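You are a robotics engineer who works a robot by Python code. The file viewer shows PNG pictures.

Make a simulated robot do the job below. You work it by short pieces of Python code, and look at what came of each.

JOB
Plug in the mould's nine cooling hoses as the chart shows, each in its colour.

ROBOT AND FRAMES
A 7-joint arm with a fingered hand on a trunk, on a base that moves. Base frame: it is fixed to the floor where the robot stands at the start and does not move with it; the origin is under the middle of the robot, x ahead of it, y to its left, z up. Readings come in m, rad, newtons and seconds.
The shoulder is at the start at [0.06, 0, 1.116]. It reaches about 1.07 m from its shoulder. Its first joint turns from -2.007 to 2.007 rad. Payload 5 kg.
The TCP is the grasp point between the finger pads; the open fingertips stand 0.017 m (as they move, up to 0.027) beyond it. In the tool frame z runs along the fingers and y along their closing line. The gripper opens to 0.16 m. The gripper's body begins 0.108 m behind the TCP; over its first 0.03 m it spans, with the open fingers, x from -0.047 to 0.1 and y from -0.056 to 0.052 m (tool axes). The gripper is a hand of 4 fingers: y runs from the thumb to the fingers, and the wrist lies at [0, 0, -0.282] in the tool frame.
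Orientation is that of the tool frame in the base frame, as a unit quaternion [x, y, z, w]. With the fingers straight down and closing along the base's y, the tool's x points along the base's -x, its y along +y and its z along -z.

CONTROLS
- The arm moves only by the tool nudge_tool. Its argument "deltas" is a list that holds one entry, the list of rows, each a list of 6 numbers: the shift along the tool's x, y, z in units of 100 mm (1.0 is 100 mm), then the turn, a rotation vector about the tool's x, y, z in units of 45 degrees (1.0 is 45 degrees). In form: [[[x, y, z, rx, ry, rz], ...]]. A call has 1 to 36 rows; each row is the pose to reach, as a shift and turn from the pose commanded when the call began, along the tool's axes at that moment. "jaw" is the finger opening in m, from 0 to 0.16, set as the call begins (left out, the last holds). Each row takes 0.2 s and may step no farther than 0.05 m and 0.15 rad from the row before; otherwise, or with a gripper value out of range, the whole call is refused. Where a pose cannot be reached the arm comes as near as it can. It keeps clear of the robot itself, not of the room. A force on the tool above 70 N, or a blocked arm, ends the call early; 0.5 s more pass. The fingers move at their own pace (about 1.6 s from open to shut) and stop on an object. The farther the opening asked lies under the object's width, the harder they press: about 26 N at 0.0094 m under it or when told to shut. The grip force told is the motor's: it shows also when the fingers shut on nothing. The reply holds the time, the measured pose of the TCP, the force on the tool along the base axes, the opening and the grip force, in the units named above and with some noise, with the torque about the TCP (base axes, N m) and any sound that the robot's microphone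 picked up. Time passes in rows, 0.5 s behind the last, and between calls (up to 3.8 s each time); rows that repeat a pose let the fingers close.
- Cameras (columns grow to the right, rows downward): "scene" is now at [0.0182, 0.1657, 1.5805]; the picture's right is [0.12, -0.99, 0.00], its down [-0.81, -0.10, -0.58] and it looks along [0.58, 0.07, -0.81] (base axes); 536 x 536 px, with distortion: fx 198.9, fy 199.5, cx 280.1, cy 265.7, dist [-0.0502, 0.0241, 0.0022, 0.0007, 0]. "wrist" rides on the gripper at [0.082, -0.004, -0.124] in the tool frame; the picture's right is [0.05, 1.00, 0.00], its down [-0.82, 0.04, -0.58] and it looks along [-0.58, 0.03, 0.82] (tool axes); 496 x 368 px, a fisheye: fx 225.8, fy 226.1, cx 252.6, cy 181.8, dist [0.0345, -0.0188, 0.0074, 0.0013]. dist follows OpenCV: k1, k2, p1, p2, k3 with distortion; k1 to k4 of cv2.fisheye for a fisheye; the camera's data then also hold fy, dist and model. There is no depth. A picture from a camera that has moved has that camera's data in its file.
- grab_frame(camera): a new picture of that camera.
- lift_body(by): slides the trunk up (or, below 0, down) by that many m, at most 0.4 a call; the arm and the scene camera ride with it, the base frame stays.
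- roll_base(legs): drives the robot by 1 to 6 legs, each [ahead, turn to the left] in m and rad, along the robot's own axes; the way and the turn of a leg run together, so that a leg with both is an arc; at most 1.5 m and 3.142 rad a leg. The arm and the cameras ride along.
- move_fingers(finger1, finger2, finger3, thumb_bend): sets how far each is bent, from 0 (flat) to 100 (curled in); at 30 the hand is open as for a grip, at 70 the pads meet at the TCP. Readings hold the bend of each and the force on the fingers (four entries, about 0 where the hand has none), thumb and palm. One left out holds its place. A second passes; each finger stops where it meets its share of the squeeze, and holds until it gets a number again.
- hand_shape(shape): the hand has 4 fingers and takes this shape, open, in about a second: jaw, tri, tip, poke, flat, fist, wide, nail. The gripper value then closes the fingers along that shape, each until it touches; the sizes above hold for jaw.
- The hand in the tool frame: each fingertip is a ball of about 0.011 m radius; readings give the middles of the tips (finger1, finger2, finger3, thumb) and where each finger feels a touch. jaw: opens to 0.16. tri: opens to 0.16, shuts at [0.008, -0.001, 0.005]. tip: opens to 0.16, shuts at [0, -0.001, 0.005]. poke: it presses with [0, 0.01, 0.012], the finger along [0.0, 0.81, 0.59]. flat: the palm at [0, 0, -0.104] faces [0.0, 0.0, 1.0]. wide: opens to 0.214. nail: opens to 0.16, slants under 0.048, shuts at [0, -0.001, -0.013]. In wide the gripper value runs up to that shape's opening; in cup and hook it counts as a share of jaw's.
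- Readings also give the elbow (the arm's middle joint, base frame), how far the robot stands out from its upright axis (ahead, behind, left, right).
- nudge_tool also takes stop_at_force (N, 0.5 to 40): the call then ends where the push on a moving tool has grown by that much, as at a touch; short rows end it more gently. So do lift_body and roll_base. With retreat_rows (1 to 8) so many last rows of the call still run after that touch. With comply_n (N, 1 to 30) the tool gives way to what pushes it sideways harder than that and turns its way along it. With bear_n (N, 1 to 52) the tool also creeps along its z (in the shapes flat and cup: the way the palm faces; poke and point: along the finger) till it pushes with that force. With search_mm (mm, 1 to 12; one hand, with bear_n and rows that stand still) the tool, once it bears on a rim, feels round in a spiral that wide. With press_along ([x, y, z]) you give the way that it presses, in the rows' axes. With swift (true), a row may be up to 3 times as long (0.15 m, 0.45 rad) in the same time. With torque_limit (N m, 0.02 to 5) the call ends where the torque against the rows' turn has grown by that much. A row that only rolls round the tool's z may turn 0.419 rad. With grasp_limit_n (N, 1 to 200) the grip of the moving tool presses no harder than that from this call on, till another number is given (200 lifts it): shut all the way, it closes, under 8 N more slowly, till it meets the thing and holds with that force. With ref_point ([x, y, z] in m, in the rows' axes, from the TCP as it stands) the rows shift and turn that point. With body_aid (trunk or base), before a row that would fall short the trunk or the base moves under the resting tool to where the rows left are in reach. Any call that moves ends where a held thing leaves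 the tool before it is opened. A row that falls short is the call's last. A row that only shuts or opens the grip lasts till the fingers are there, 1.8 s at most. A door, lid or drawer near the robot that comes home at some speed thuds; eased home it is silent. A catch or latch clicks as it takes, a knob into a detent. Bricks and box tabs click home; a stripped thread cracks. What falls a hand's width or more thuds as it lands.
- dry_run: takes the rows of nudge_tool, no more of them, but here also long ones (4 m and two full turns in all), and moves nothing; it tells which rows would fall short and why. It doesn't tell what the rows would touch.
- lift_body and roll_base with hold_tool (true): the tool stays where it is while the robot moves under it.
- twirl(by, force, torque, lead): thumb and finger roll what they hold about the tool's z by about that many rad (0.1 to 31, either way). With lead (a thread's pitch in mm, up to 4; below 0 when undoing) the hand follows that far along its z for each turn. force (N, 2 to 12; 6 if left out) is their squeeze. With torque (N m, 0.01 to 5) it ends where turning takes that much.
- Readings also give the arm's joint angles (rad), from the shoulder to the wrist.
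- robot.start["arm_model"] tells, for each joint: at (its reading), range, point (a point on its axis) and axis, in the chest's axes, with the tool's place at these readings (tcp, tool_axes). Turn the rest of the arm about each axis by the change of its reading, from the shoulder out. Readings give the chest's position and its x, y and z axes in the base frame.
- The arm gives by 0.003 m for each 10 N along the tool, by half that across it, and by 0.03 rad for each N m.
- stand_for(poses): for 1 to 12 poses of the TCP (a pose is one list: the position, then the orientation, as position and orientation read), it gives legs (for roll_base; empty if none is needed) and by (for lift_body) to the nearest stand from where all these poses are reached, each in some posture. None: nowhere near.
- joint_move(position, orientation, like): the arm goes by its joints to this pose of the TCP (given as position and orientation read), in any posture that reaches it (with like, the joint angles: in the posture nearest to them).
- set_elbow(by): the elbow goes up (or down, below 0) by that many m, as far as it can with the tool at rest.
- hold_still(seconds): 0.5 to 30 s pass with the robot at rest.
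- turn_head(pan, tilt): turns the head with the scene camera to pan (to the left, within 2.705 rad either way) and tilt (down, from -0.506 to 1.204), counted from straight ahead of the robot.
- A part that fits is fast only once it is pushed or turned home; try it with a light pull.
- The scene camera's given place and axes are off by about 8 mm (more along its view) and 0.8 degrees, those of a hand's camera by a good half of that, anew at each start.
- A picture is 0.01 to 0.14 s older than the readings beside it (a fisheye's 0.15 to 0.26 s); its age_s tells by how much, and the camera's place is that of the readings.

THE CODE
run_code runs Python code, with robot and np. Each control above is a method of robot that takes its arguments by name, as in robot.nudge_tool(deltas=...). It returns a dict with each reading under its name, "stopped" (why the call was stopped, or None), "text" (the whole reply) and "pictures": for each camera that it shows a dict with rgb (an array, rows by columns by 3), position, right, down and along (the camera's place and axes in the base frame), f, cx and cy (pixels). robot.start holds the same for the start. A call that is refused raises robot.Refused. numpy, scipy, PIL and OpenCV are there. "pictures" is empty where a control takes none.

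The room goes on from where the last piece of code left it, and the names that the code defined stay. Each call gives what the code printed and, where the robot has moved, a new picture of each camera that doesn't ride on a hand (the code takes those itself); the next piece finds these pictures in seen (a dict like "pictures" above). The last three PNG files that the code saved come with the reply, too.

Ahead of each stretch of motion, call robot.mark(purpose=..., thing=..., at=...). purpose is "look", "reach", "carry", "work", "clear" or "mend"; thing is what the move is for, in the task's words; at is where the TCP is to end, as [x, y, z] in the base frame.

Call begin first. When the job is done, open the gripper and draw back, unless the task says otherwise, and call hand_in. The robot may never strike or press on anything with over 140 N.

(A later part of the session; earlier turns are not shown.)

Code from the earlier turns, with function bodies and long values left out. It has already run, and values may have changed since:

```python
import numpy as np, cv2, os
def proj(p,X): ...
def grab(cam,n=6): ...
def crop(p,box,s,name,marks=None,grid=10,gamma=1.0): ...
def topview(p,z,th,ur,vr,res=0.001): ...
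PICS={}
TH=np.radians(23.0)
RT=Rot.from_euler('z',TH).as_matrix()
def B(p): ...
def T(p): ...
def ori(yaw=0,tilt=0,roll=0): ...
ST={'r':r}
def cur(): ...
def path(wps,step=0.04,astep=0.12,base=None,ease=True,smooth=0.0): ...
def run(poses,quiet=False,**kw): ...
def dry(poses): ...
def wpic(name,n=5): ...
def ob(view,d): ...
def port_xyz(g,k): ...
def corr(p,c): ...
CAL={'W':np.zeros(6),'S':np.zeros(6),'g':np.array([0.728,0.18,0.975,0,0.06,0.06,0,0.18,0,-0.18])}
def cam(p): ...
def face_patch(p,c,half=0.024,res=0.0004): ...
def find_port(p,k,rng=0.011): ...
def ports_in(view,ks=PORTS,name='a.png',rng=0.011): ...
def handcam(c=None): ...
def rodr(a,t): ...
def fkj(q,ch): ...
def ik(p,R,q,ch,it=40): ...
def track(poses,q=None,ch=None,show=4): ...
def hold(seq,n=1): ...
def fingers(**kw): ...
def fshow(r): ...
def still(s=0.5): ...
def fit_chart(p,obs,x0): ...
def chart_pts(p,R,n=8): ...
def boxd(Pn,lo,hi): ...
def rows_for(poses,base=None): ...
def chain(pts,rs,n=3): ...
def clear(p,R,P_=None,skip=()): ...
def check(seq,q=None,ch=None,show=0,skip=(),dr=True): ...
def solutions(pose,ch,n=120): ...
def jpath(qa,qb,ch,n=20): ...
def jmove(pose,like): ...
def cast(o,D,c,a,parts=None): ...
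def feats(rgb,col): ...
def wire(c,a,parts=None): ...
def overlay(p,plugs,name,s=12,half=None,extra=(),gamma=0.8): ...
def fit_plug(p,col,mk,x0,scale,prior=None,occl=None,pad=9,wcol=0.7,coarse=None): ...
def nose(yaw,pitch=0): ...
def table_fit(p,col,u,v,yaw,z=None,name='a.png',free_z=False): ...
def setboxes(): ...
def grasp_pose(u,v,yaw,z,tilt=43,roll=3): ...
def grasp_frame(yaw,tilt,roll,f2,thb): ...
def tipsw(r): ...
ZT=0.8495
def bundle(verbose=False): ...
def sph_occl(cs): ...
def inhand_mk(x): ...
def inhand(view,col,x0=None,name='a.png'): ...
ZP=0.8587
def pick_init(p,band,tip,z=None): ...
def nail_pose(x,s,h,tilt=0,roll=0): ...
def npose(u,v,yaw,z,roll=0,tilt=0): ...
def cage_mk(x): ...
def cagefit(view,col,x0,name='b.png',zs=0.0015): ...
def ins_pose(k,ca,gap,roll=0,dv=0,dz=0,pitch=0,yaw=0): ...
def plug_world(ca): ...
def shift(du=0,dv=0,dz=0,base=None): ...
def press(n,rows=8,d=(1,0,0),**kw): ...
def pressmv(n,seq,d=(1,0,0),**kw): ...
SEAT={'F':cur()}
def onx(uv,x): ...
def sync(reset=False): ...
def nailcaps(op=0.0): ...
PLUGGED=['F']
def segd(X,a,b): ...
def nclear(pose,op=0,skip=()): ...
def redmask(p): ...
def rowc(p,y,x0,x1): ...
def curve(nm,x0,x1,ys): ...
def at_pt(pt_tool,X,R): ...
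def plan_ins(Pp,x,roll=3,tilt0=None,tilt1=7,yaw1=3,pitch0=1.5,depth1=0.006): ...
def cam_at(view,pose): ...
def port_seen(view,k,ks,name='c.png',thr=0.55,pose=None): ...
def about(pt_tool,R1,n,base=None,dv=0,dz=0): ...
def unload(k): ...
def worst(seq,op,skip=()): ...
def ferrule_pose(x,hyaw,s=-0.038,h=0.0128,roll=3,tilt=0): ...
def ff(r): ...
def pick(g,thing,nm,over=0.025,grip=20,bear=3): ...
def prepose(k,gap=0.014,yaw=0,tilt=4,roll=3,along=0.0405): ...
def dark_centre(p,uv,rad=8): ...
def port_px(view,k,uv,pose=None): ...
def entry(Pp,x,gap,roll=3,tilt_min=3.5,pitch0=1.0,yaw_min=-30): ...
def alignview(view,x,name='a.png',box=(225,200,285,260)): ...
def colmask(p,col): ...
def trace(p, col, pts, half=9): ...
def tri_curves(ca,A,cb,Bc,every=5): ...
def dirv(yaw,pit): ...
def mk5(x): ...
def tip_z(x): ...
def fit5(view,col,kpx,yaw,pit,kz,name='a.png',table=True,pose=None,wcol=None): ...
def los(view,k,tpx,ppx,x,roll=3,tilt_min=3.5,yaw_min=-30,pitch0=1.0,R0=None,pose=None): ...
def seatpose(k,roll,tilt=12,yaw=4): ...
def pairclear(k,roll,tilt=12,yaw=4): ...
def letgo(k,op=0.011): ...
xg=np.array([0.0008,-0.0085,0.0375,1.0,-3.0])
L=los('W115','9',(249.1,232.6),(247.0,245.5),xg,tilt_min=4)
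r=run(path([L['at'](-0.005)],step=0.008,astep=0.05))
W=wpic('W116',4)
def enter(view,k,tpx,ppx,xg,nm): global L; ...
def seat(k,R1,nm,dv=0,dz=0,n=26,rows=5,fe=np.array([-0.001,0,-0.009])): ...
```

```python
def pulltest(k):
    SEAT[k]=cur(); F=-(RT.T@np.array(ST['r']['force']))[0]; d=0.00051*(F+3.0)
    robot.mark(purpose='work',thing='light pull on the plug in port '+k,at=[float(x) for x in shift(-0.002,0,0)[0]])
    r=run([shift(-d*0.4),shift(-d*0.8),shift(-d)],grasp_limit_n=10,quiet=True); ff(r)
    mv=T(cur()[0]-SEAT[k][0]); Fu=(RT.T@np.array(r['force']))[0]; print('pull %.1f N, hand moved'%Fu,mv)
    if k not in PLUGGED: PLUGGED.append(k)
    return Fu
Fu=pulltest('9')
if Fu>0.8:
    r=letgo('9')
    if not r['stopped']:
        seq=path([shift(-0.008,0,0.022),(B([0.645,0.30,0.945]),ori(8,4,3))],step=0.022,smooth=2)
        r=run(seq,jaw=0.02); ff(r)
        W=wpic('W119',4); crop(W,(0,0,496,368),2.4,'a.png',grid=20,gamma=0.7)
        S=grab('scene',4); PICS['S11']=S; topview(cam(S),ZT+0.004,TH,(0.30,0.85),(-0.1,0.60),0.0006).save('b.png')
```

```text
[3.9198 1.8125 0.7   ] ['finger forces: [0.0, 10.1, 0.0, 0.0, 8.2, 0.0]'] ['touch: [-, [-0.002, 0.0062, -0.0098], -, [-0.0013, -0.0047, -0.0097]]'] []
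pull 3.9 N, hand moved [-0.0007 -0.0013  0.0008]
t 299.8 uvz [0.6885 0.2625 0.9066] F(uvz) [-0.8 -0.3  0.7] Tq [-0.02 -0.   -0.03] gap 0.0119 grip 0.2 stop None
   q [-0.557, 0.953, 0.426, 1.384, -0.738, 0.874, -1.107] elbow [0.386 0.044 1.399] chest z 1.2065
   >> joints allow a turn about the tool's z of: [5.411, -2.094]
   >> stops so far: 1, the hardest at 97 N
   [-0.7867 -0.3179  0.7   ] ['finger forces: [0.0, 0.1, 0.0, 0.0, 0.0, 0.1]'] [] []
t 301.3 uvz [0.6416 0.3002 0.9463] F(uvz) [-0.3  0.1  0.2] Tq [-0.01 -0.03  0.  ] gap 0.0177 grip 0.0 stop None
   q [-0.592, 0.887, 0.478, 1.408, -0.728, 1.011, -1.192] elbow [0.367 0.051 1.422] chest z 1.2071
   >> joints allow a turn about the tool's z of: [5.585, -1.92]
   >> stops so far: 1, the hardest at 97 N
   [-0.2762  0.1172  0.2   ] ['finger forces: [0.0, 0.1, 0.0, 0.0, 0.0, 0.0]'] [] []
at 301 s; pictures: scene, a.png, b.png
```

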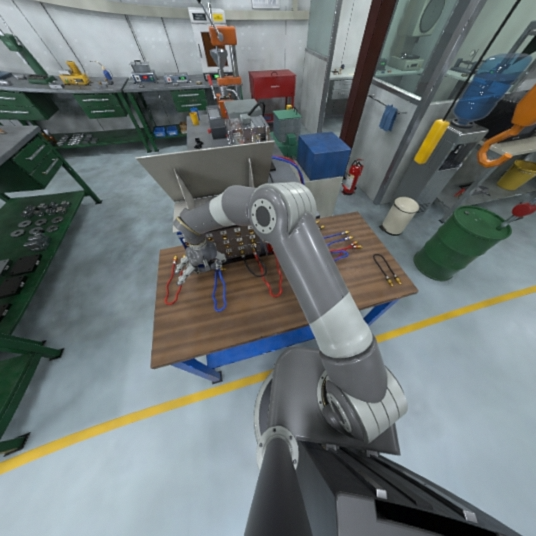

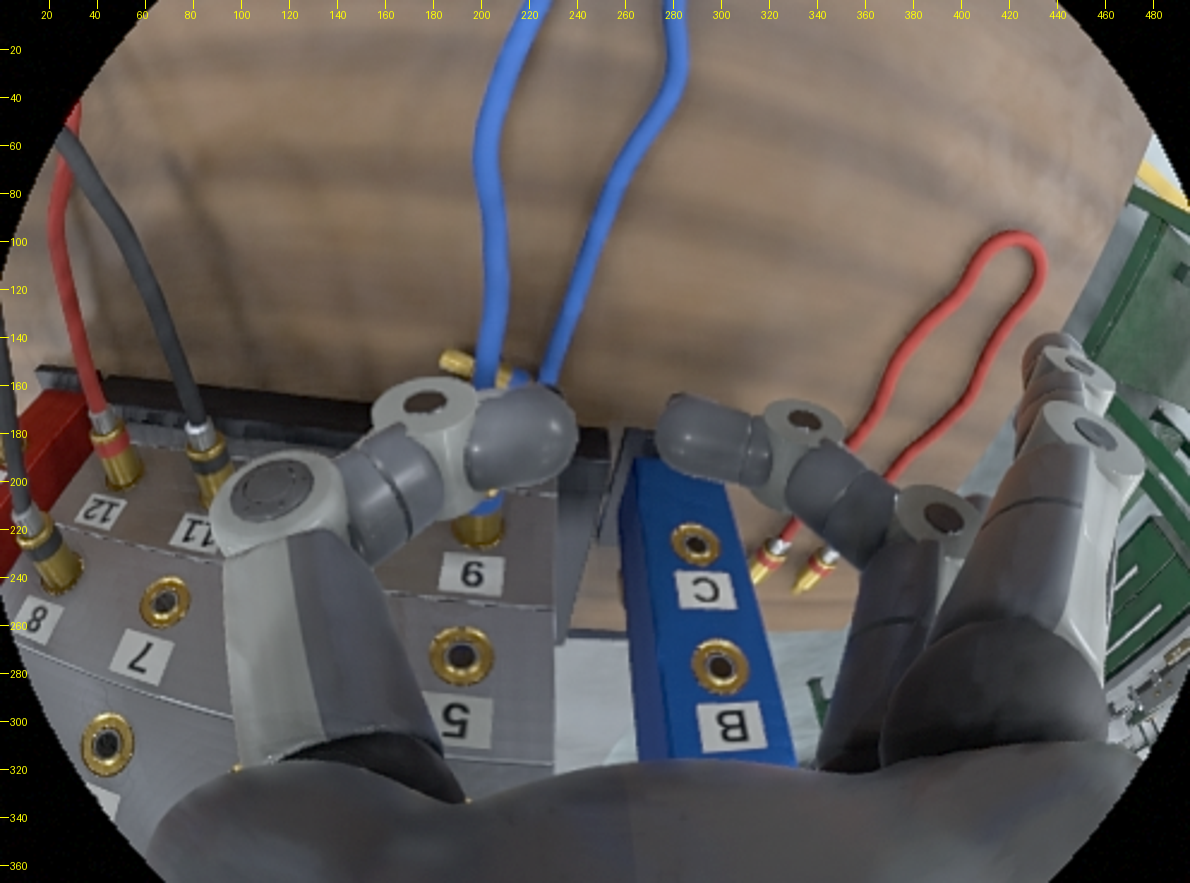

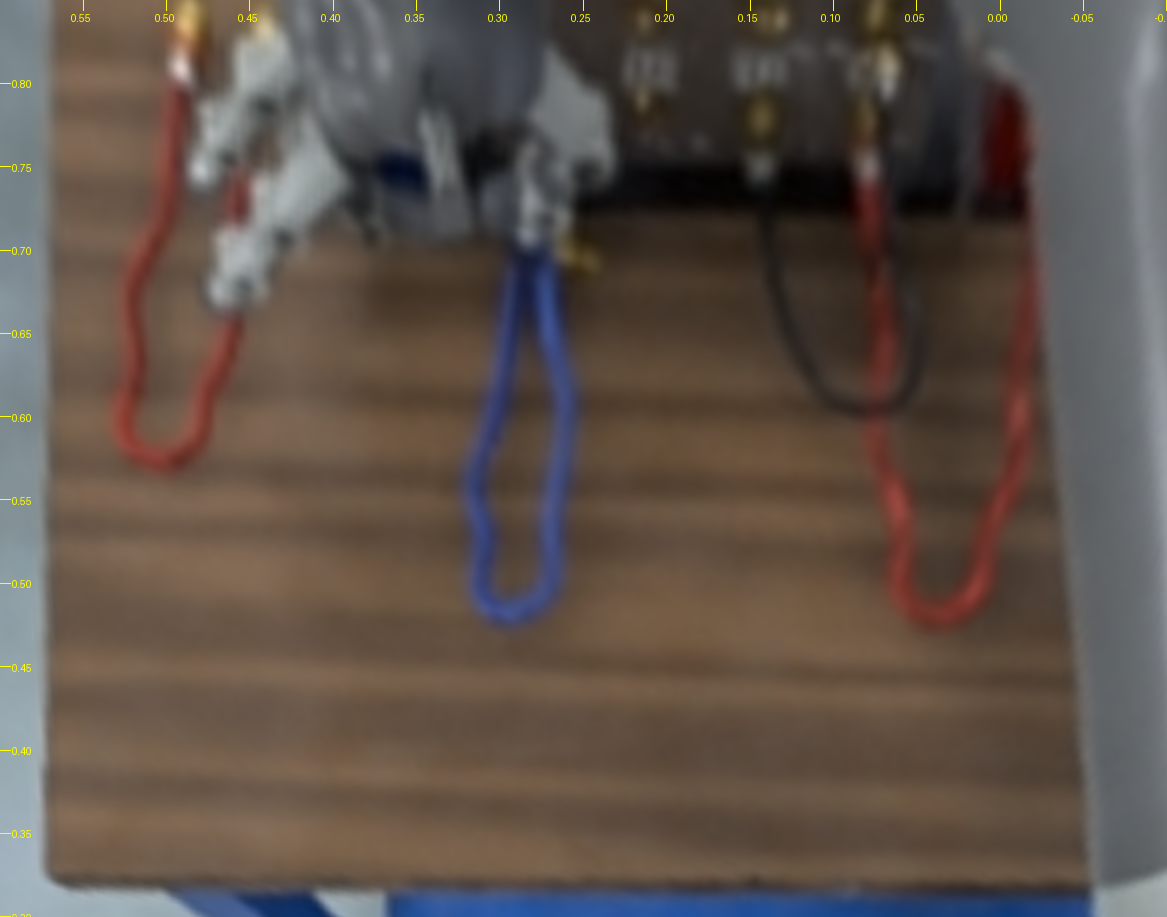

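```python
xb=np.array([0.411,-0.510,-180.])
g=ferrule_pose(xb,-166,roll=4); hov=shift(0,0,0.07,base=g)
wp=[(B([0.58,0.20,0.99]),ori(-20,3,3)),(B([0.50,-0.15,1.0]),ori(-90,0,3)),hov]
seq=path(wp,step=0.048,astep=0.14,smooth=3)
ok=check(seq); print(worst(seq,1))
robot.mark(purpose='reach',thing='black hose for 10–5',at=[float(x) for x in g[0]])
if ok:
    r=run(hold(seq,1),jaw=0.02); ff(r); print(sync(True))
    W=wpic('W120',4); pp=cam(W)
    crop(W,(0,0,496,368),2.4,'a.png',grid=20,gamma=0.8,marks=[proj(pp,B([xb[0],xb[1],ZP]))])
```

```text
rows 24 ik err 0.000 limit margin 0.46 max dq 0.12 min clear (0.039, 'top', 'body') row 0 end (0.0522, 'table', 'th') q [ 0.33  0.78 -0.24  1.61  0.    0.82  0.06] elbow [ 0.27 -0.23  1.45]
  dry: every row is in reach
('hose8', (0.0313, 'f30'), 8)
t 306.5 uvz [ 0.4256 -0.5115  0.9189] F(uvz) [ 0.6 -0.8  0. ] Tq [ 0.02 -0.01 -0.01] gap 0.0177 grip 0.0 stop None
   q [0.335, 0.78, -0.244, 1.621, 0.017, 0.819, 0.038] elbow [ 0.272 -0.233  1.455] chest z 1.2071
   >> joints allow a turn about the tool's z of: [4.014, -3.665]
   >> stops so far: 1, the hardest at 97 N
   [ 0.6331 -0.8119  0.    ] ['finger forces: [0.0, 0.0, 0.1, 0.0, 0.1, 0.0]'] [] []
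[-0.0035  0.0008 -0.0005]
at 306 s; pictures: scene, a.png
```

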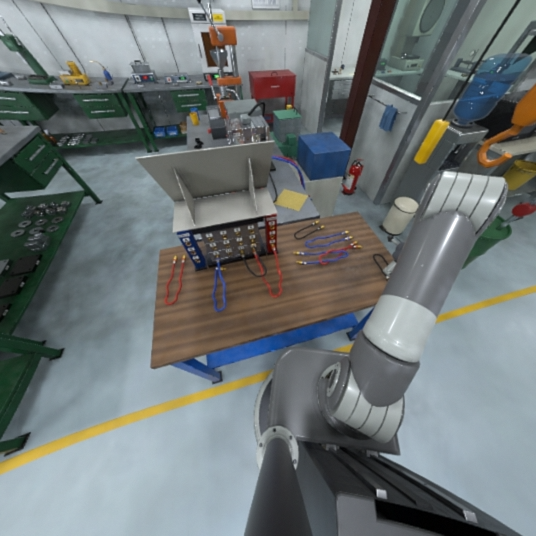

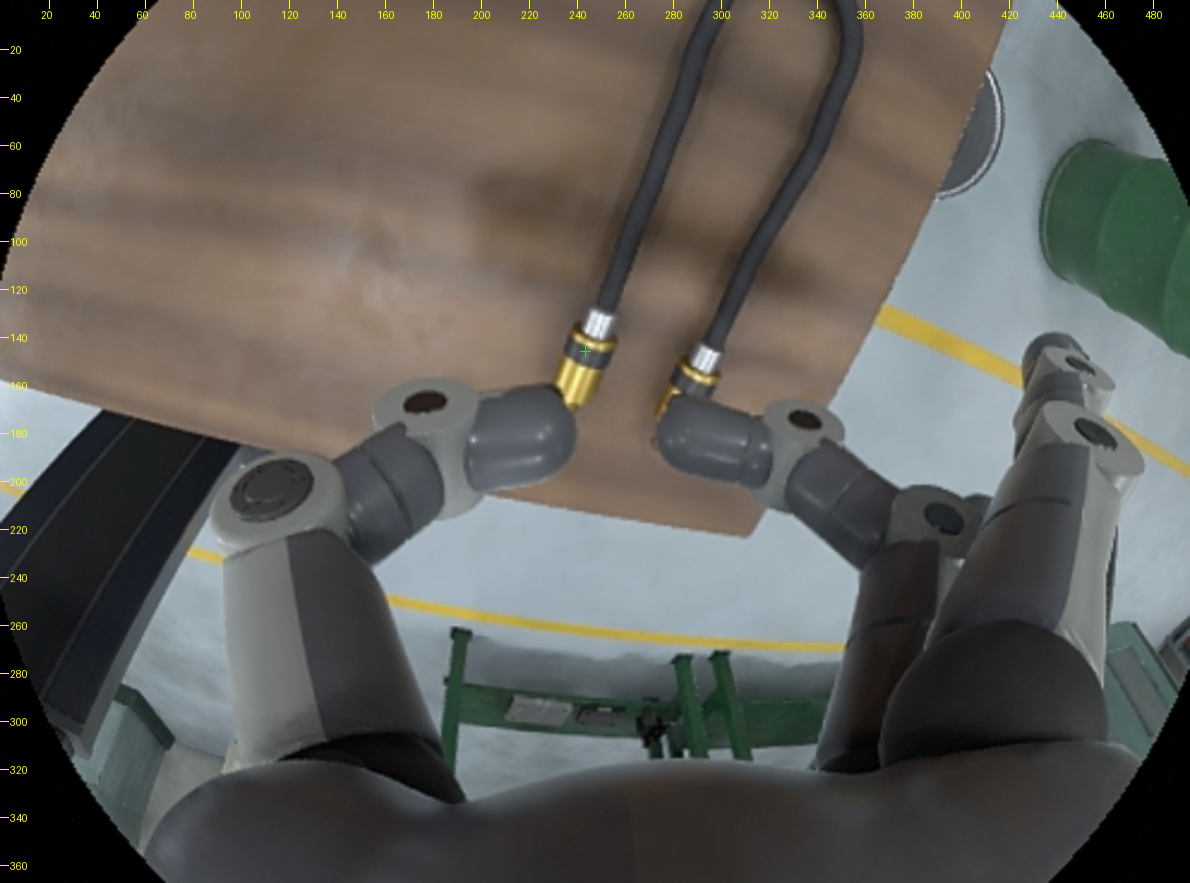

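```python
xb=table_fit(pp,'black',*pick_init(pp,(245.5,145),(236,173)),name='a.png')
g=ferrule_pose(xb,xb[2]%360-360+13,roll=4,s=-0.0372,h=0.012)
robot.mark(purpose='reach',thing='black hose for 10–5',at=[float(x) for x in g[0]])
r=run(path([shift(0,0,0.022,base=g),shift(0,0,0.005,base=g),g],step=0.022),jaw=0.017); ff(r)
W=wpic('W121',3); crop(W,(200,140,320,250),8,'b.png',grid=10,gamma=0.6)
```

```text
plug [  0.4132  -0.5113 177.1562] cost 149.1
t 307.7 uvz [ 0.4296 -0.5153  0.8508] F(uvz) [-0.3 -0.5  2.3] Tq [-0.07 -0.01 -0.02] gap 0.0177 grip 0.0 stop None
   q [0.332, 0.918, -0.237, 1.576, 0.08, 0.716, 0.117] elbow [ 0.295 -0.252  1.41 ] chest z 1.2072
   >> touch: [-, -, -, [-0.002, -0.0193, -0.0042]]
   >> joints allow a turn about the tool's z of: [3.665, -3.84]
   >> stops so far: 1, the hardest at 97 N
   [-0.3265 -0.5132  2.3   ] ['finger forces: [0.1, 0.0, 0.0, 0.0, 0.7, 0.0]'] ['touch: [-, -, -, [-0.002, -0.0193, -0.0042]]'] []
at 308 s; pictures: scene, a.png, b.png
```

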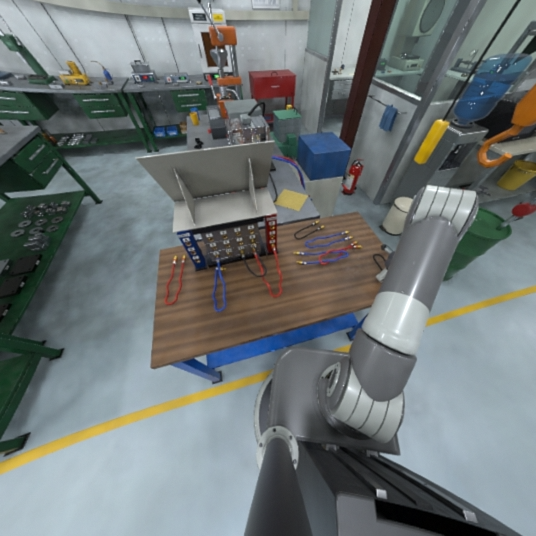

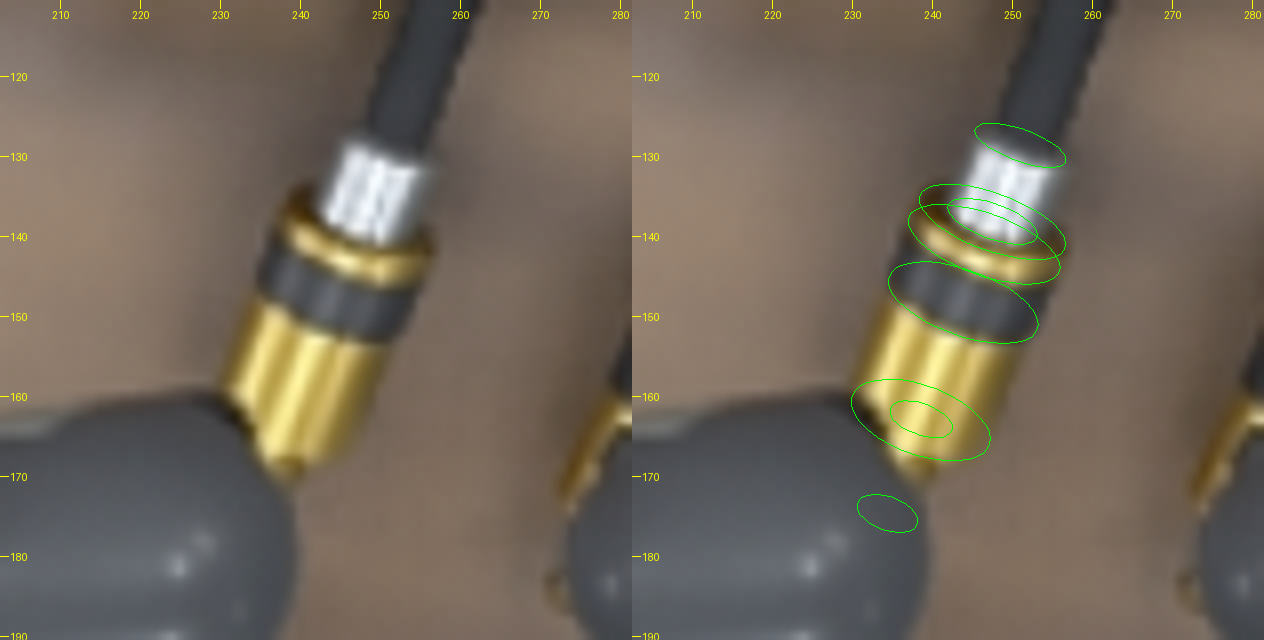

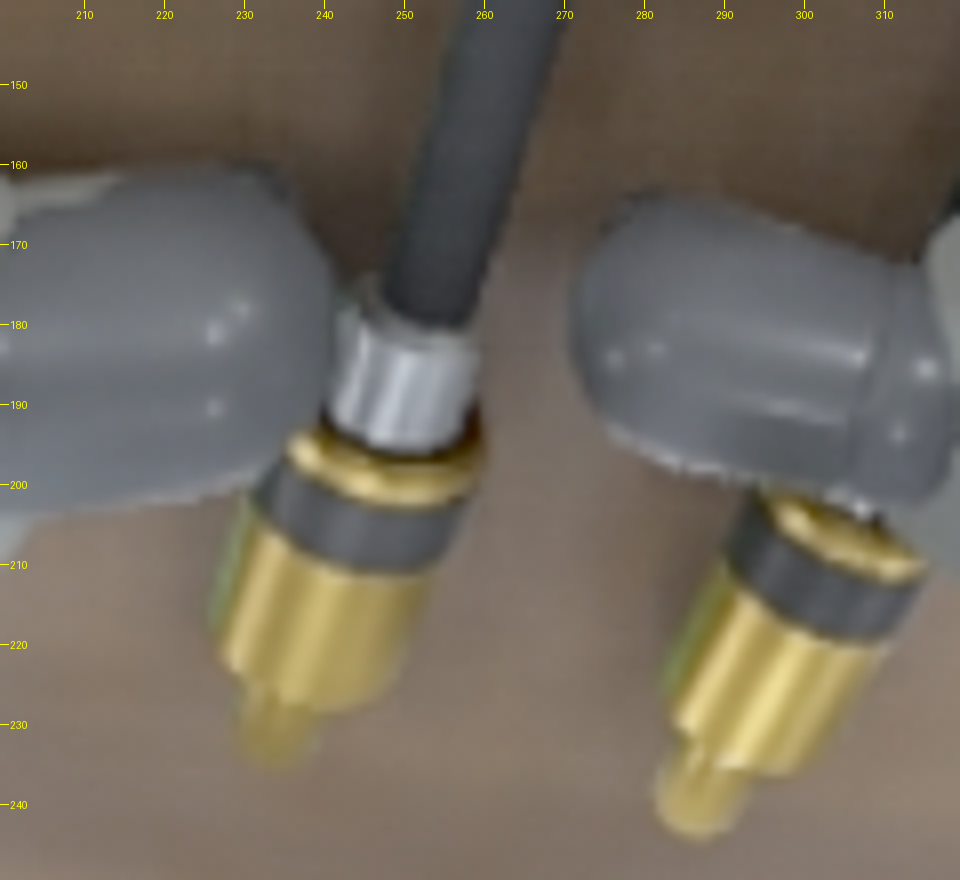

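```python
g2=ferrule_pose(xb,xb[2]%360-360+5,roll=4,s=-0.0372,h=0.0112)
r=run([g2,g2],jaw=0.0,grasp_limit_n=18); ff(r)
W=wpic('W122',3); x=cagefit('W122','black',[0.0005,-0.0095,0.038,1,-5])
```

```text
t 308.7 uvz [ 0.4312 -0.5171  0.8498] F(uvz) [ 0.5 -2.1  3.9] Tq [-0.11  0.03  0.05] gap 0.0063 grip 12.6 stop None
   q [0.3, 0.925, -0.278, 1.574, 0.117, 0.717, 0.23] elbow [ 0.302 -0.246  1.41 ] chest z 1.2071
   >> touch: [-, [-0.0044, 0.0035, -0.0094], -, [-0.002, -0.0107, -0.0068]]
   >> joints allow a turn about the tool's z of: [3.665, -4.014]
   >> stops so far: 1, the hardest at 97 N
   [ 0.5324 -2.0728  3.9   ] ['finger forces: [0.1, 0.8, 0.0, 0.0, 1.7, 0.0]'] ['touch: [-, [-0.0044, 0.0035, -0.0094], -, [-0.002, -0.0107, -0.0068]]'] []
cage: y 0.0002 z -0.0100 along 0.0390 pitch 1.3 yaw -6.4 cost 198
at 309 s; pictures: scene, b.png
```

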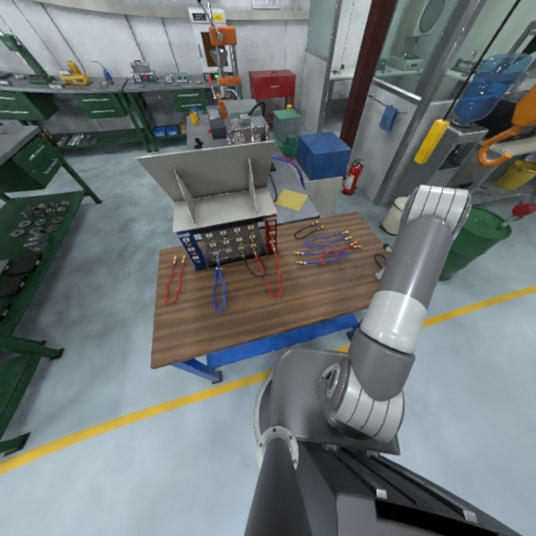

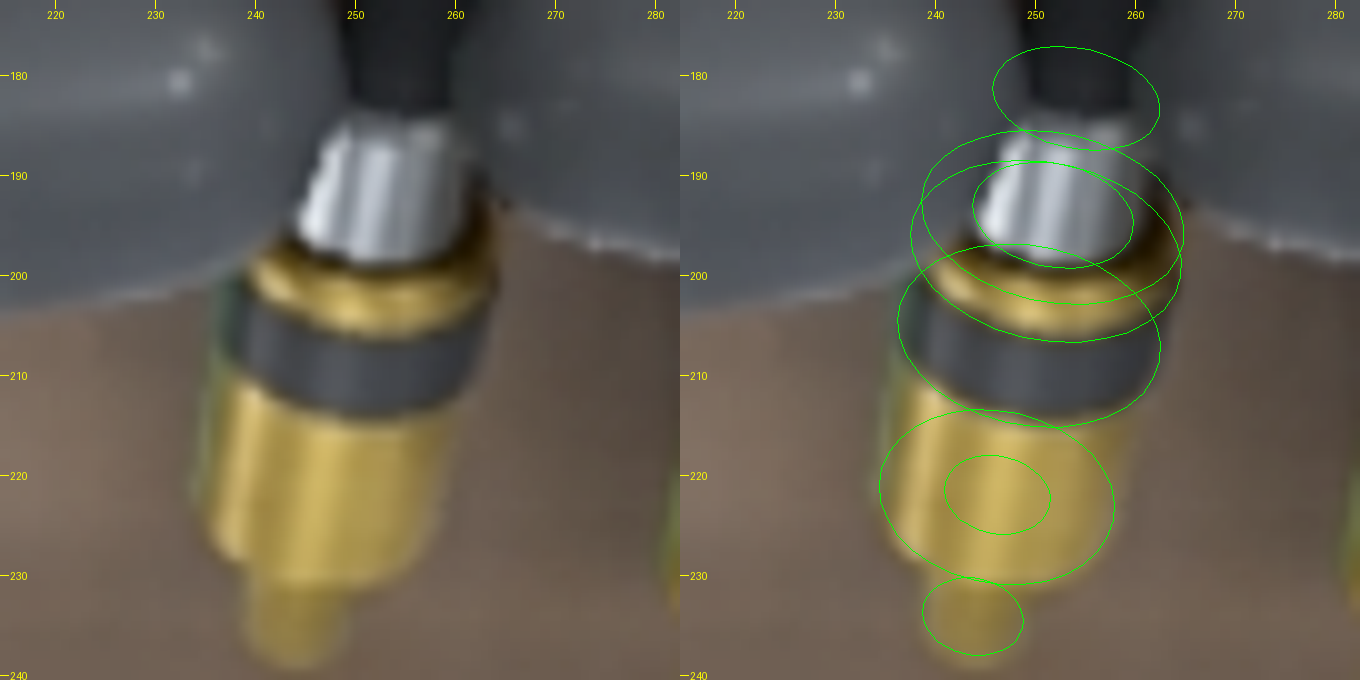

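```python
xg=np.array([0.0003,-0.0097,0.039,3,-5])
P10=T(port_xyz(CAL['g'],'10')); pre=entry(P10,xg,0.016,tilt_min=5)
robot.mark(purpose='carry',thing='black hose to port 10',at=[float(x) for x in pre[0]])
wp=[shift(0,0,0.018),(B([0.44,-0.505,0.895]),ori(-155,6,3)),(B([0.455,-0.455,0.90]),ori(-90,9,3)),(B([0.47,-0.38,0.90]),ori(-20,9,3)),(B([0.46,-0.27,0.90]),ori(45,9,3)),(B([0.42,-0.12,0.90]),ori(70,9,3))]
seq=path(wp,step=0.035,astep=0.14,smooth=3)
ok=check(seq)
if ok:
    r=run(seq); ff(r)
    W=wpic('W123',2); crop(W,(0,0,496,368),2.0,'a.png',grid=20,gamma=0.8)
```

```text
entry yaw 5.1 tilt 5.0; plug yaw -0.0 pitch 1.7
rows 35 ik err 0.000 limit margin 0.27 max dq 0.12 min clear (-0.0114, 'table', 'th') row 0 end (0.0333, 'table', 'th') q [ 0.75  0.7   0.87  2.3  -0.91  0.63 -2.67] elbow [ 0.19 -0.26  1.49]
  dry: every row is in reach
t 316.6 uvz [ 0.4178 -0.1196  0.8982] F(uvz) [-0.5 -0.3  0.5] Tq [-0.    0.02 -0.03] gap 0.0013 grip 8.5 stop None
   q [0.75, 0.698, 0.867, 2.3, -0.918, 0.635, -2.663] elbow [ 0.191 -0.259  1.486] chest z 1.2071
   >> touch: [-, [-0.0051, 0.0051, -0.0093], -, [-0.0051, -0.0063, -0.0097]]
   >> joints allow a turn about the tool's z of: [6.283, -0.524]
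   >> stops so far: 1, the hardest at 97 N
   [-0.4715 -0.343   0.5   ] ['finger forces: [0.1, 4.4, 0.0, 0.1, 4.7, 0.0]'] ['touch: [-, [-0.0051, 0.0051, -0.0093], -, [-0.0051, -0.0063, -0.0097]]'] []
at 318 s; pictures: scene, a.png
```

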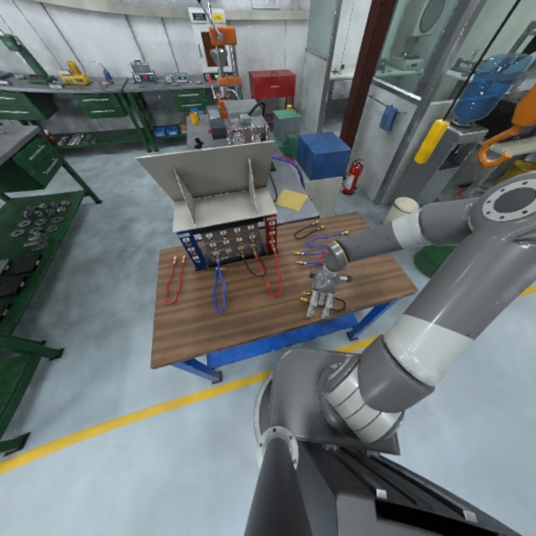

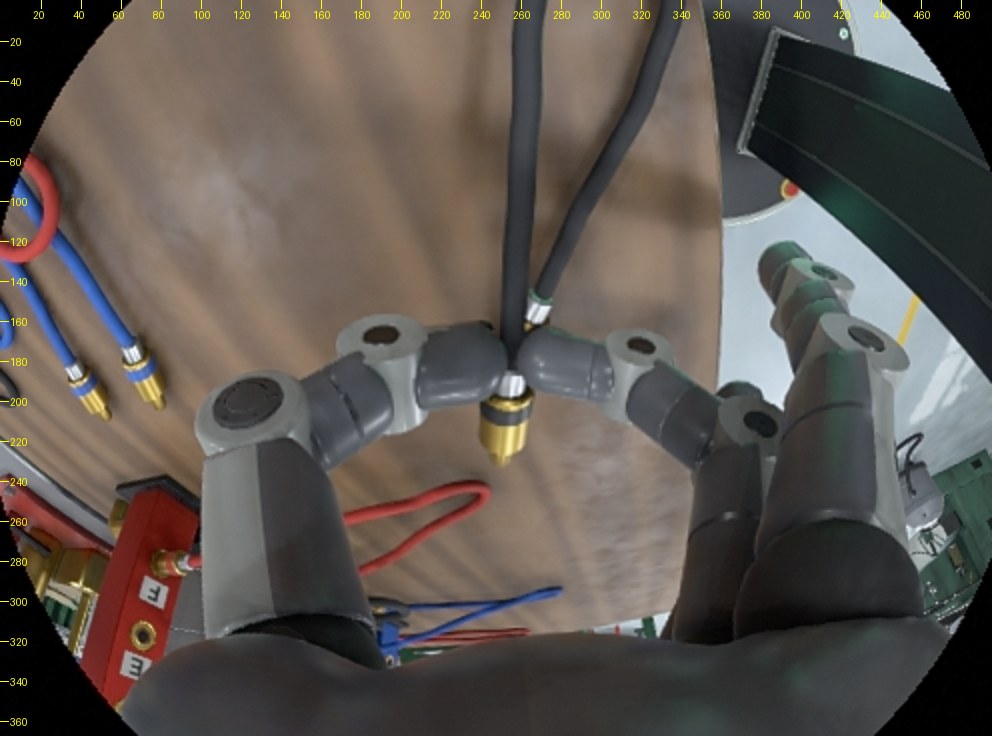

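```python
xg=np.array([0.0003,-0.0090,0.040,6,-2]); pre=entry(P10,xg,0.016,tilt_min=5)
wp=[(B([0.405,0.02,0.90]),ori(74,9,3)),(B([0.425,0.13,0.90]),ori(52,9,3)),(B([0.52,0.195,0.903]),ori(16,8,3)),shift(-0.03,0,0.002,base=pre),pre]
seq=path(wp,step=0.035,astep=0.12,smooth=3)
ok=check(seq); print(worst(seq,0))
if ok:
    r=run(hold(seq,1)); ff(r); print(sync(True))
    W=wpic('W124',5)
    crop(W,(0,0,496,368),2.4,'a.png',grid=20,gamma=0.7)
    x=cagefit('W124','black',xg,name='c.png')
    crop(W,(226,208,276,258),20,'b.png',grid=2,gamma=0.55)
```

```text
entry yaw 2.1 tilt 7.1; plug yaw -0.0 pitch 1.0
rows 19 ik err 0.000 limit margin 0.16 max dq 0.21 min clear (0.0293, 'top', 'body') row 18 end (0.0293, 'top', 'body') q [-0.46  0.88  0.42  1.54 -0.7   0.8  -1.12] elbow [0.37 0.01 1.43]
  dry: every row is in reach
('hose11', (0.0034, 'th1'), 16)
t 326.3 uvz [0.6617 0.2054 0.9003] F(uvz) [ 0.7  0.2 -0.3] Tq [-0.02  0.04  0.01] gap 0.0 grip 18.4 stop None
   q [-0.466, 0.876, 0.422, 1.562, -0.716, 0.782, -1.101] elbow [0.372 0.012 1.428] chest z 1.2071
   >> touch: [-, [-0.0055, 0.0028, -0.0024], -, [-0.0069, -0.0059, -0.0031]]
   >> joints allow a turn about the tool's z of: [5.411, -2.094]
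   >> stops so far: 1, the hardest at 97 N
   [ 0.7477  0.2258 -0.3   ] ['finger forces: [0.0, 14.4, 0.1, 0.1, 12.9, 0.0]'] ['touch: [-, [-0.0055, 0.0028, -0.0024], -, [-0.0069, -0.0059, -0.0031]]'] []
[-0.0026  0.0008 -0.0041]
cage: y 0.0010 z -0.0116 along 0.0353 pitch 5.0 yaw -3.4 cost 594
at 327 s; pictures: scene, a.png, c.png, b.png
```

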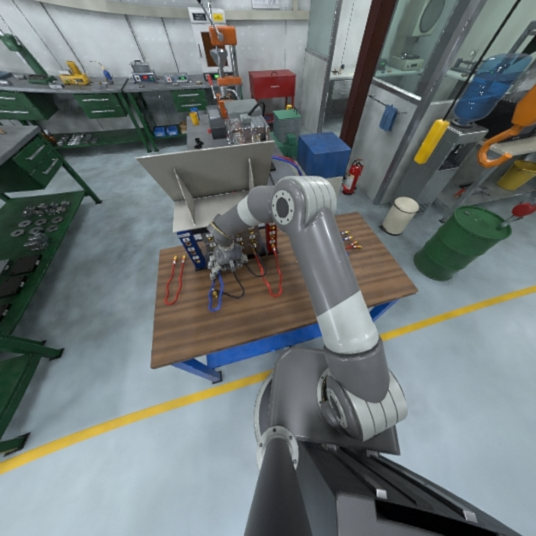

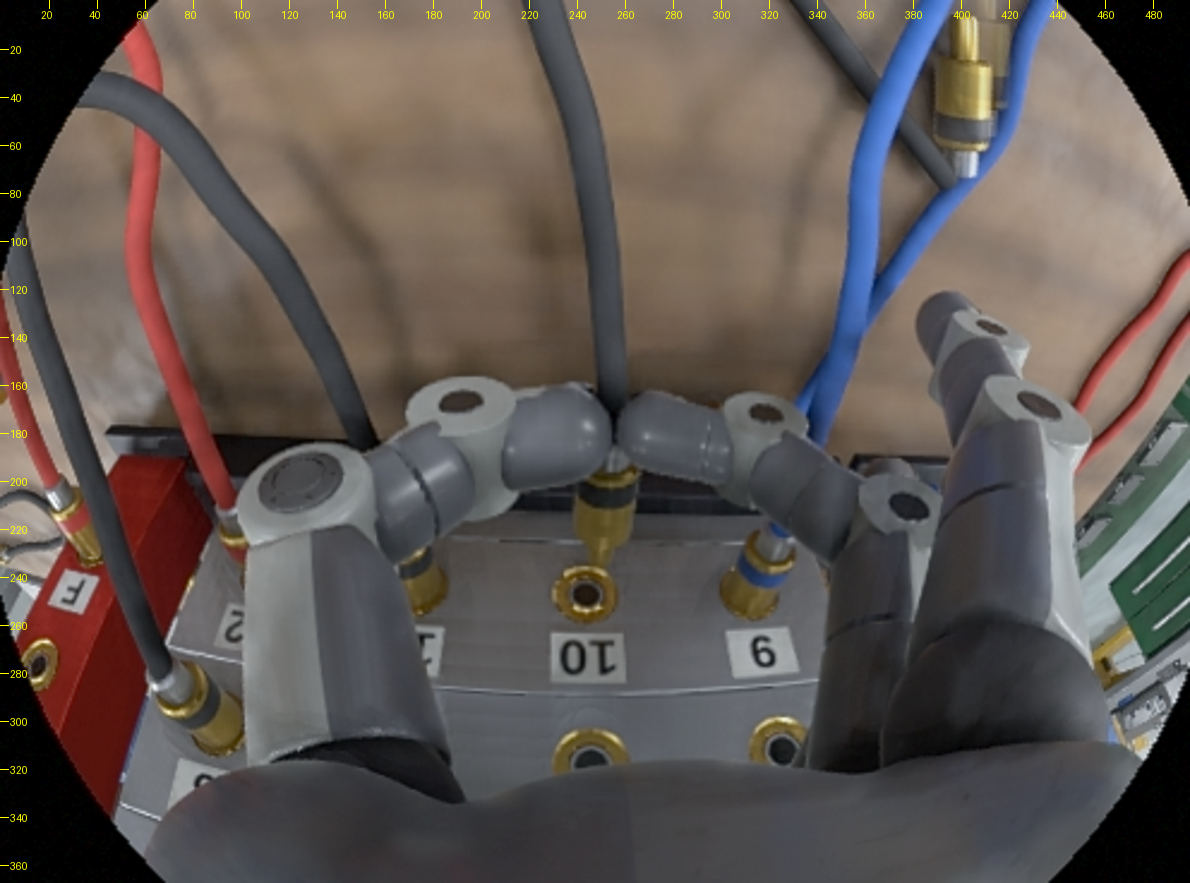

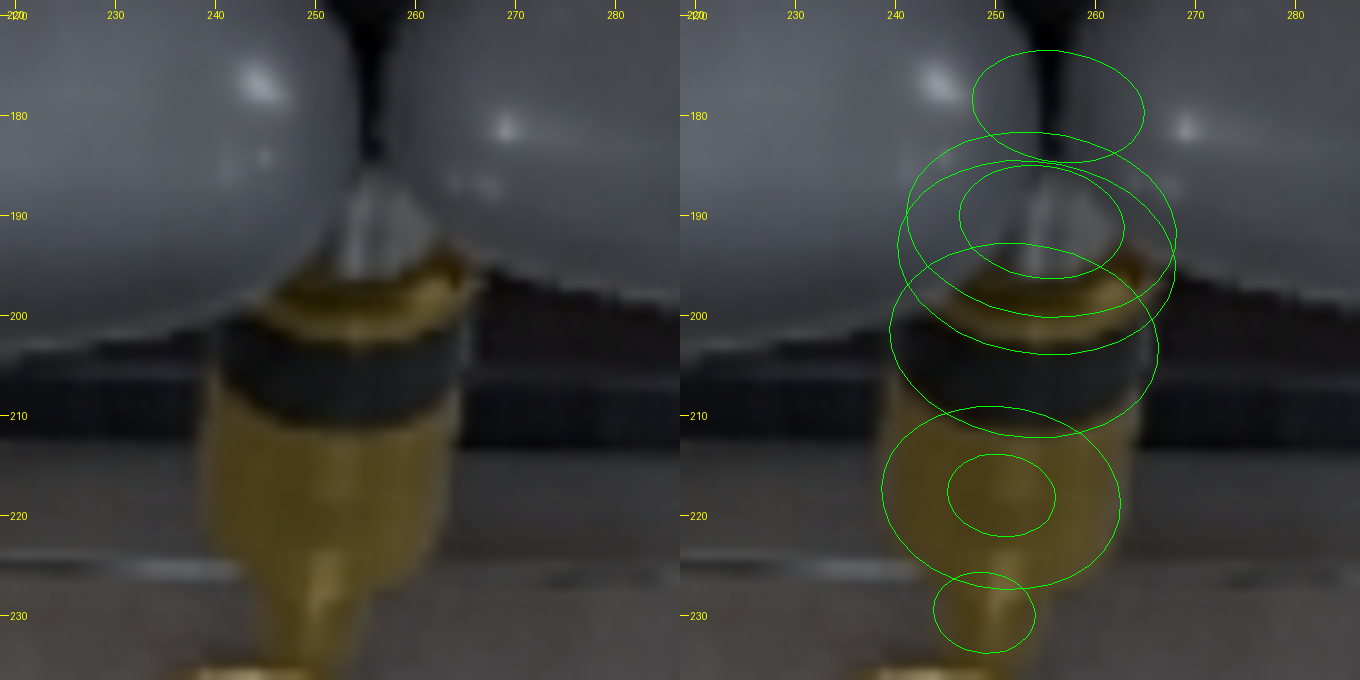

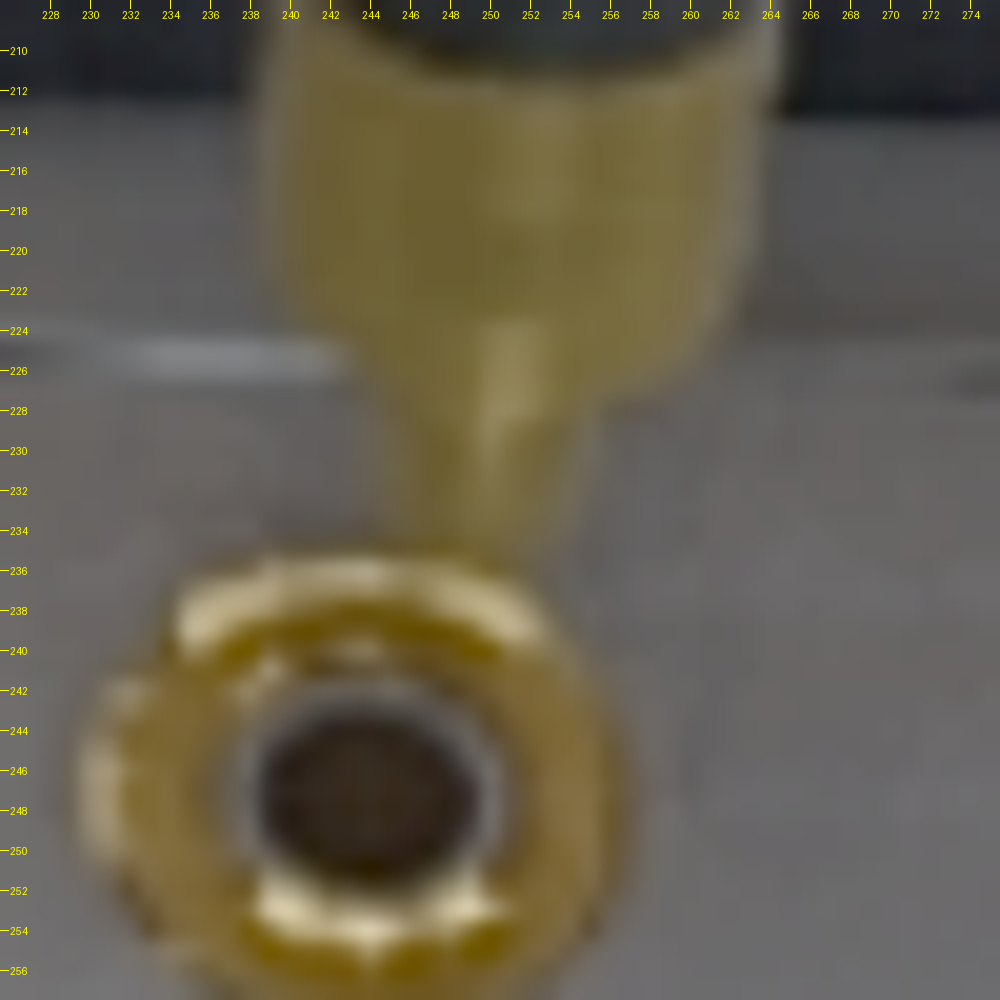

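```python
xg=np.array([0.0005,-0.004,0.0415,-1.0,-2.5])
L=los('W124','10',(249.5,231.8),(243.8,247.3),xg,tilt_min=4)
robot.mark(purpose='work',thing='push the black plug into port 10',at=[float(x) for x in L['at'](0,0.014)[0]])
r=run(path([L['at'](-0.005)],step=0.008,astep=0.05)); ff(r)
W=wpic('W125',4); crop(W,(226,208,276,258),20,'b.png',grid=2,gamma=0.55)
```

```text
entry yaw 2.6 tilt 4.0; plug yaw -0.2 pitch 4.9
port [0.7332 0.2025 0.9152] tip now [0.7156 0.206  0.9113] ray [ 0.79  0.09 -0.61]
t 327.8 uvz [0.6712 0.2018 0.9104] F(uvz) [-0.4  0.3  0. ] Tq [0.02 0.03 0.04] gap 0.0 grip 17.6 stop None
   q [-0.435, 0.913, 0.456, 1.463, -0.696, 0.922, -1.227] elbow [0.382 0.007 1.416] chest z 1.2071
   >> touch: [-, [-0.005, 0.0027, -0.002], -, [-0.0052, -0.0059, -0.003]]
   >> joints allow a turn about the tool's z of: [5.585, -1.92]
   >> stops so far: 1, the hardest at 97 N
   [-0.4212  0.2874  0.    ] ['finger forces: [0.0, 14.4, 0.0, 0.0, 12.7, 0.1]'] ['touch: [-, [-0.005, 0.0027, -0.002], -, [-0.0052, -0.0059, -0.003]]'] []
at 328 s; pictures: scene, b.png
```

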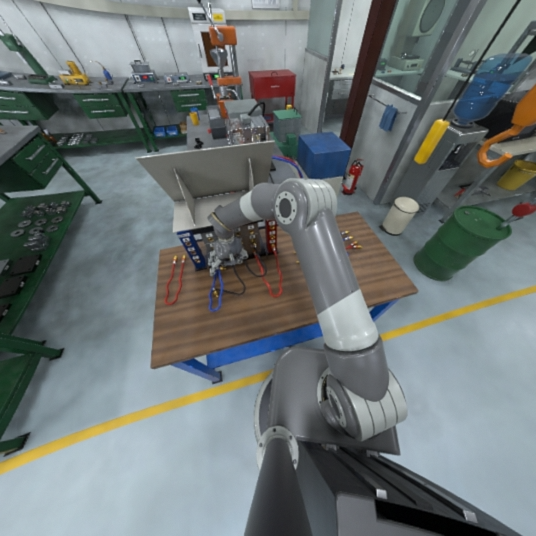

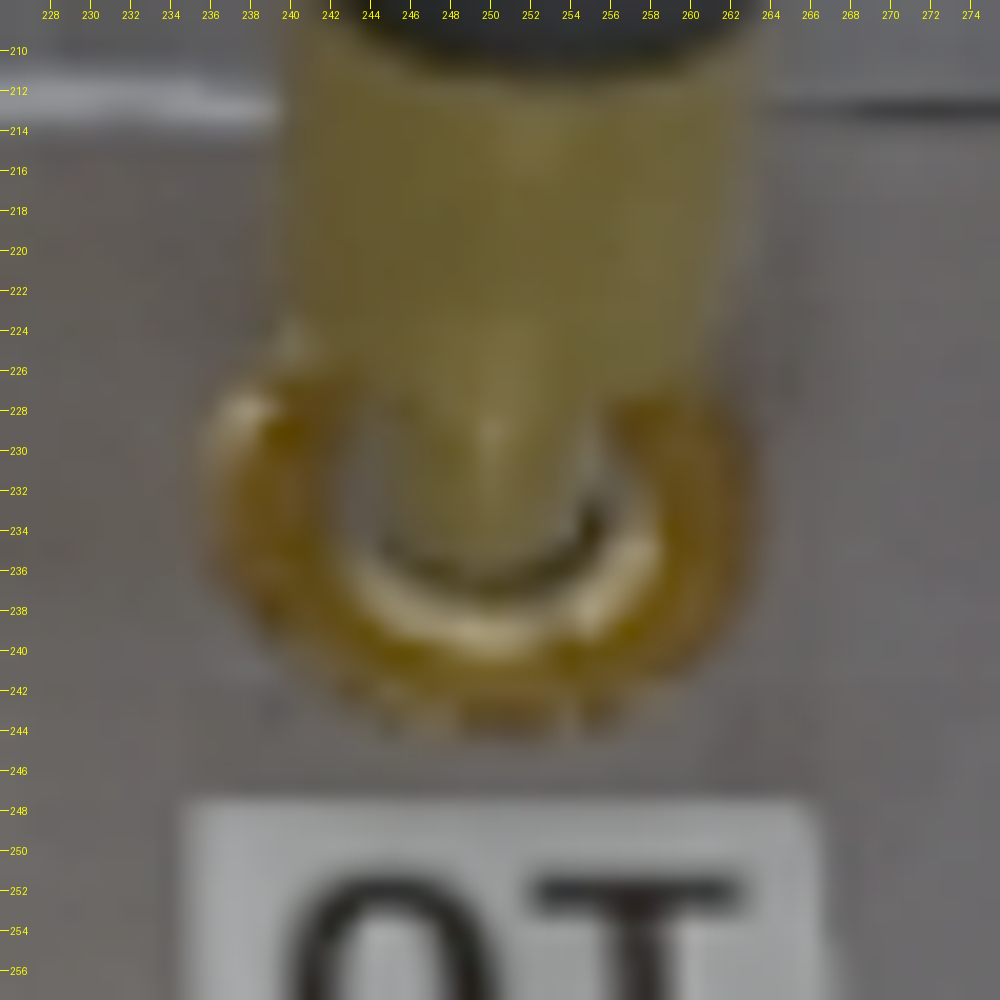

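```python
e=enter('W125','10',(249.6,231.8),(250.1,232.4),xg,'W126')
print(T(ST['cmd'][0]+ST['cmd'][1]@np.array([-0.005,0,-0.004]))-L['Pp'])
```

```text
port [0.7332 0.2029 0.9158] tip now [0.7282 0.202  0.9191] ray [ 0.79  0.09 -0.61]
   (ended 0.0059 m, 0.010 rad off the last row)
t 330.1 uvz [0.68   0.2017 0.9074] F(uvz) [-0.1 -0.4 -0.8] Tq [-0.01 -0.02  0.03] gap 0.0 grip 18.2 stop stopped in row 6: the force on the tool changed by as much as was asked; the commanded pose now lies on the row's line, as far along as the tool got
   q [-0.442, 0.935, 0.452, 1.426, -0.7, 0.939, -1.241] elbow [0.385 0.007 1.406] chest z 1.2071
   >> touch: [-, [-0.0054, 0.0031, -0.0035], -, [-0.0056, -0.0056, -0.0051]]
   >> joints allow a turn about the tool's z of: [5.585, -1.92]
   >> stops so far: 1, the hardest at 97 N
   >> stopped in row 6: the force on the tool changed by as much as was asked; the commanded pose now lies on the row's line, as far along as the tool got
   [-0.0642 -0.4073 -0.8   ] ['finger forces: [0.1, 13.4, 0.0, 0.1, 10.8, 0.1]'] ['touch: [-, [-0.0054, 0.0031, -0.0035], -, [-0.0056, -0.0056, -0.0051]]'] []
tip [ 0.0012 -0.0007 -0.0008]
[-0.0485 -0.0012 -0.0041]
at 330 s; pictures: scene, a.png
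```

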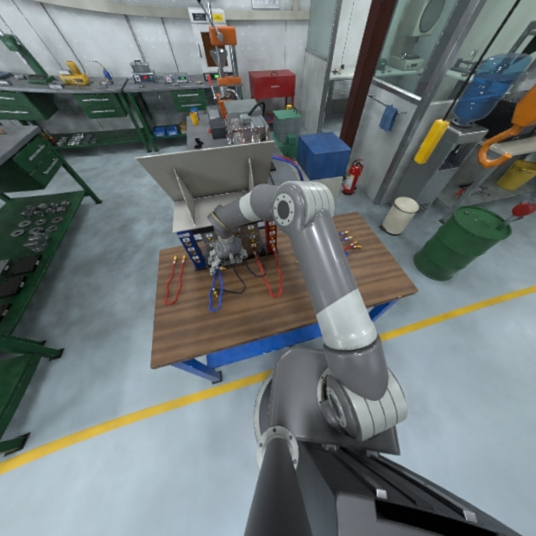

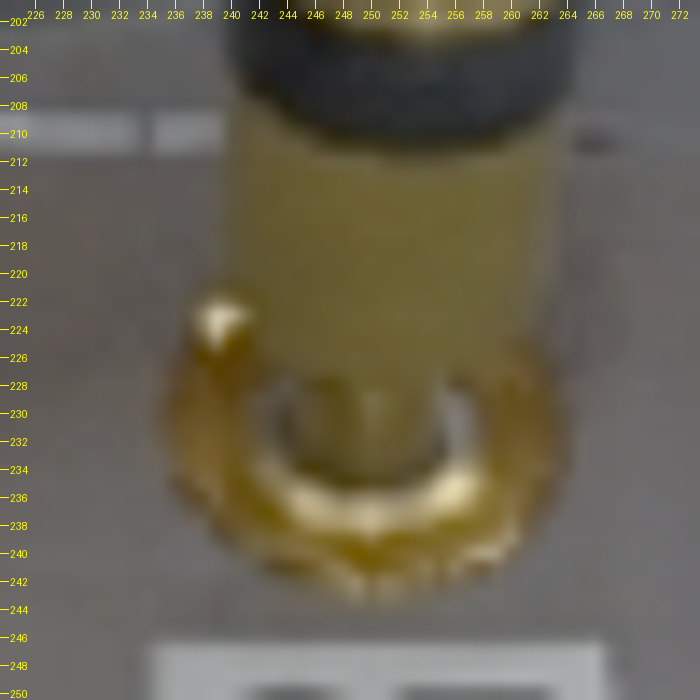

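```python
ok=seat('10',ori(3,7,3),'W127',dz=0.0035,dv=0.0008,fe=np.array([-0.005,0,-0.004]),n=25,rows=6)
```

```text
{'hose11': (0.0057, 'th1'), 'plug11': (0.0098, 'th1'), 'top': (0.0124, 'body0'), 'mould': (0.0151, 'body0')}
   (ended 0.0125 m, 0.011 rad off the last row)
t 332.0 uvz [0.6926 0.2039 0.9109] F(uvz) [-18.1  -2.7  -1.9] Tq [ 0.03 -0.06 -0.07] gap 0.0 grip 24.9 stop None
   q [-0.456, 0.935, 0.436, 1.415, -0.714, 0.897, -1.213] elbow [0.387 0.013 1.407] chest z 1.2077
   >> touch: [-, [-0.0053, 0.0032, -0.0014], -, [-0.0053, -0.006, -0.0039]]
   >> joints allow a turn about the tool's z of: [5.411, -1.92]
   >> heard: snap
   >> stops so far: 1, the hardest at 97 N
   [-25.3002  -4.5784  -1.9   ] ['finger forces: [0.1, 20.4, 0.0, 0.0, 25.6, 0.0]'] ['touch: [-, [-0.0053, 0.0032, -0.0014], -, [-0.0053, -0.006, -0.0039]]'] ['heard: snap']
fe [-0.0361  0.0009 -0.0004]
at 332 s; pictures: scene, a.png
```

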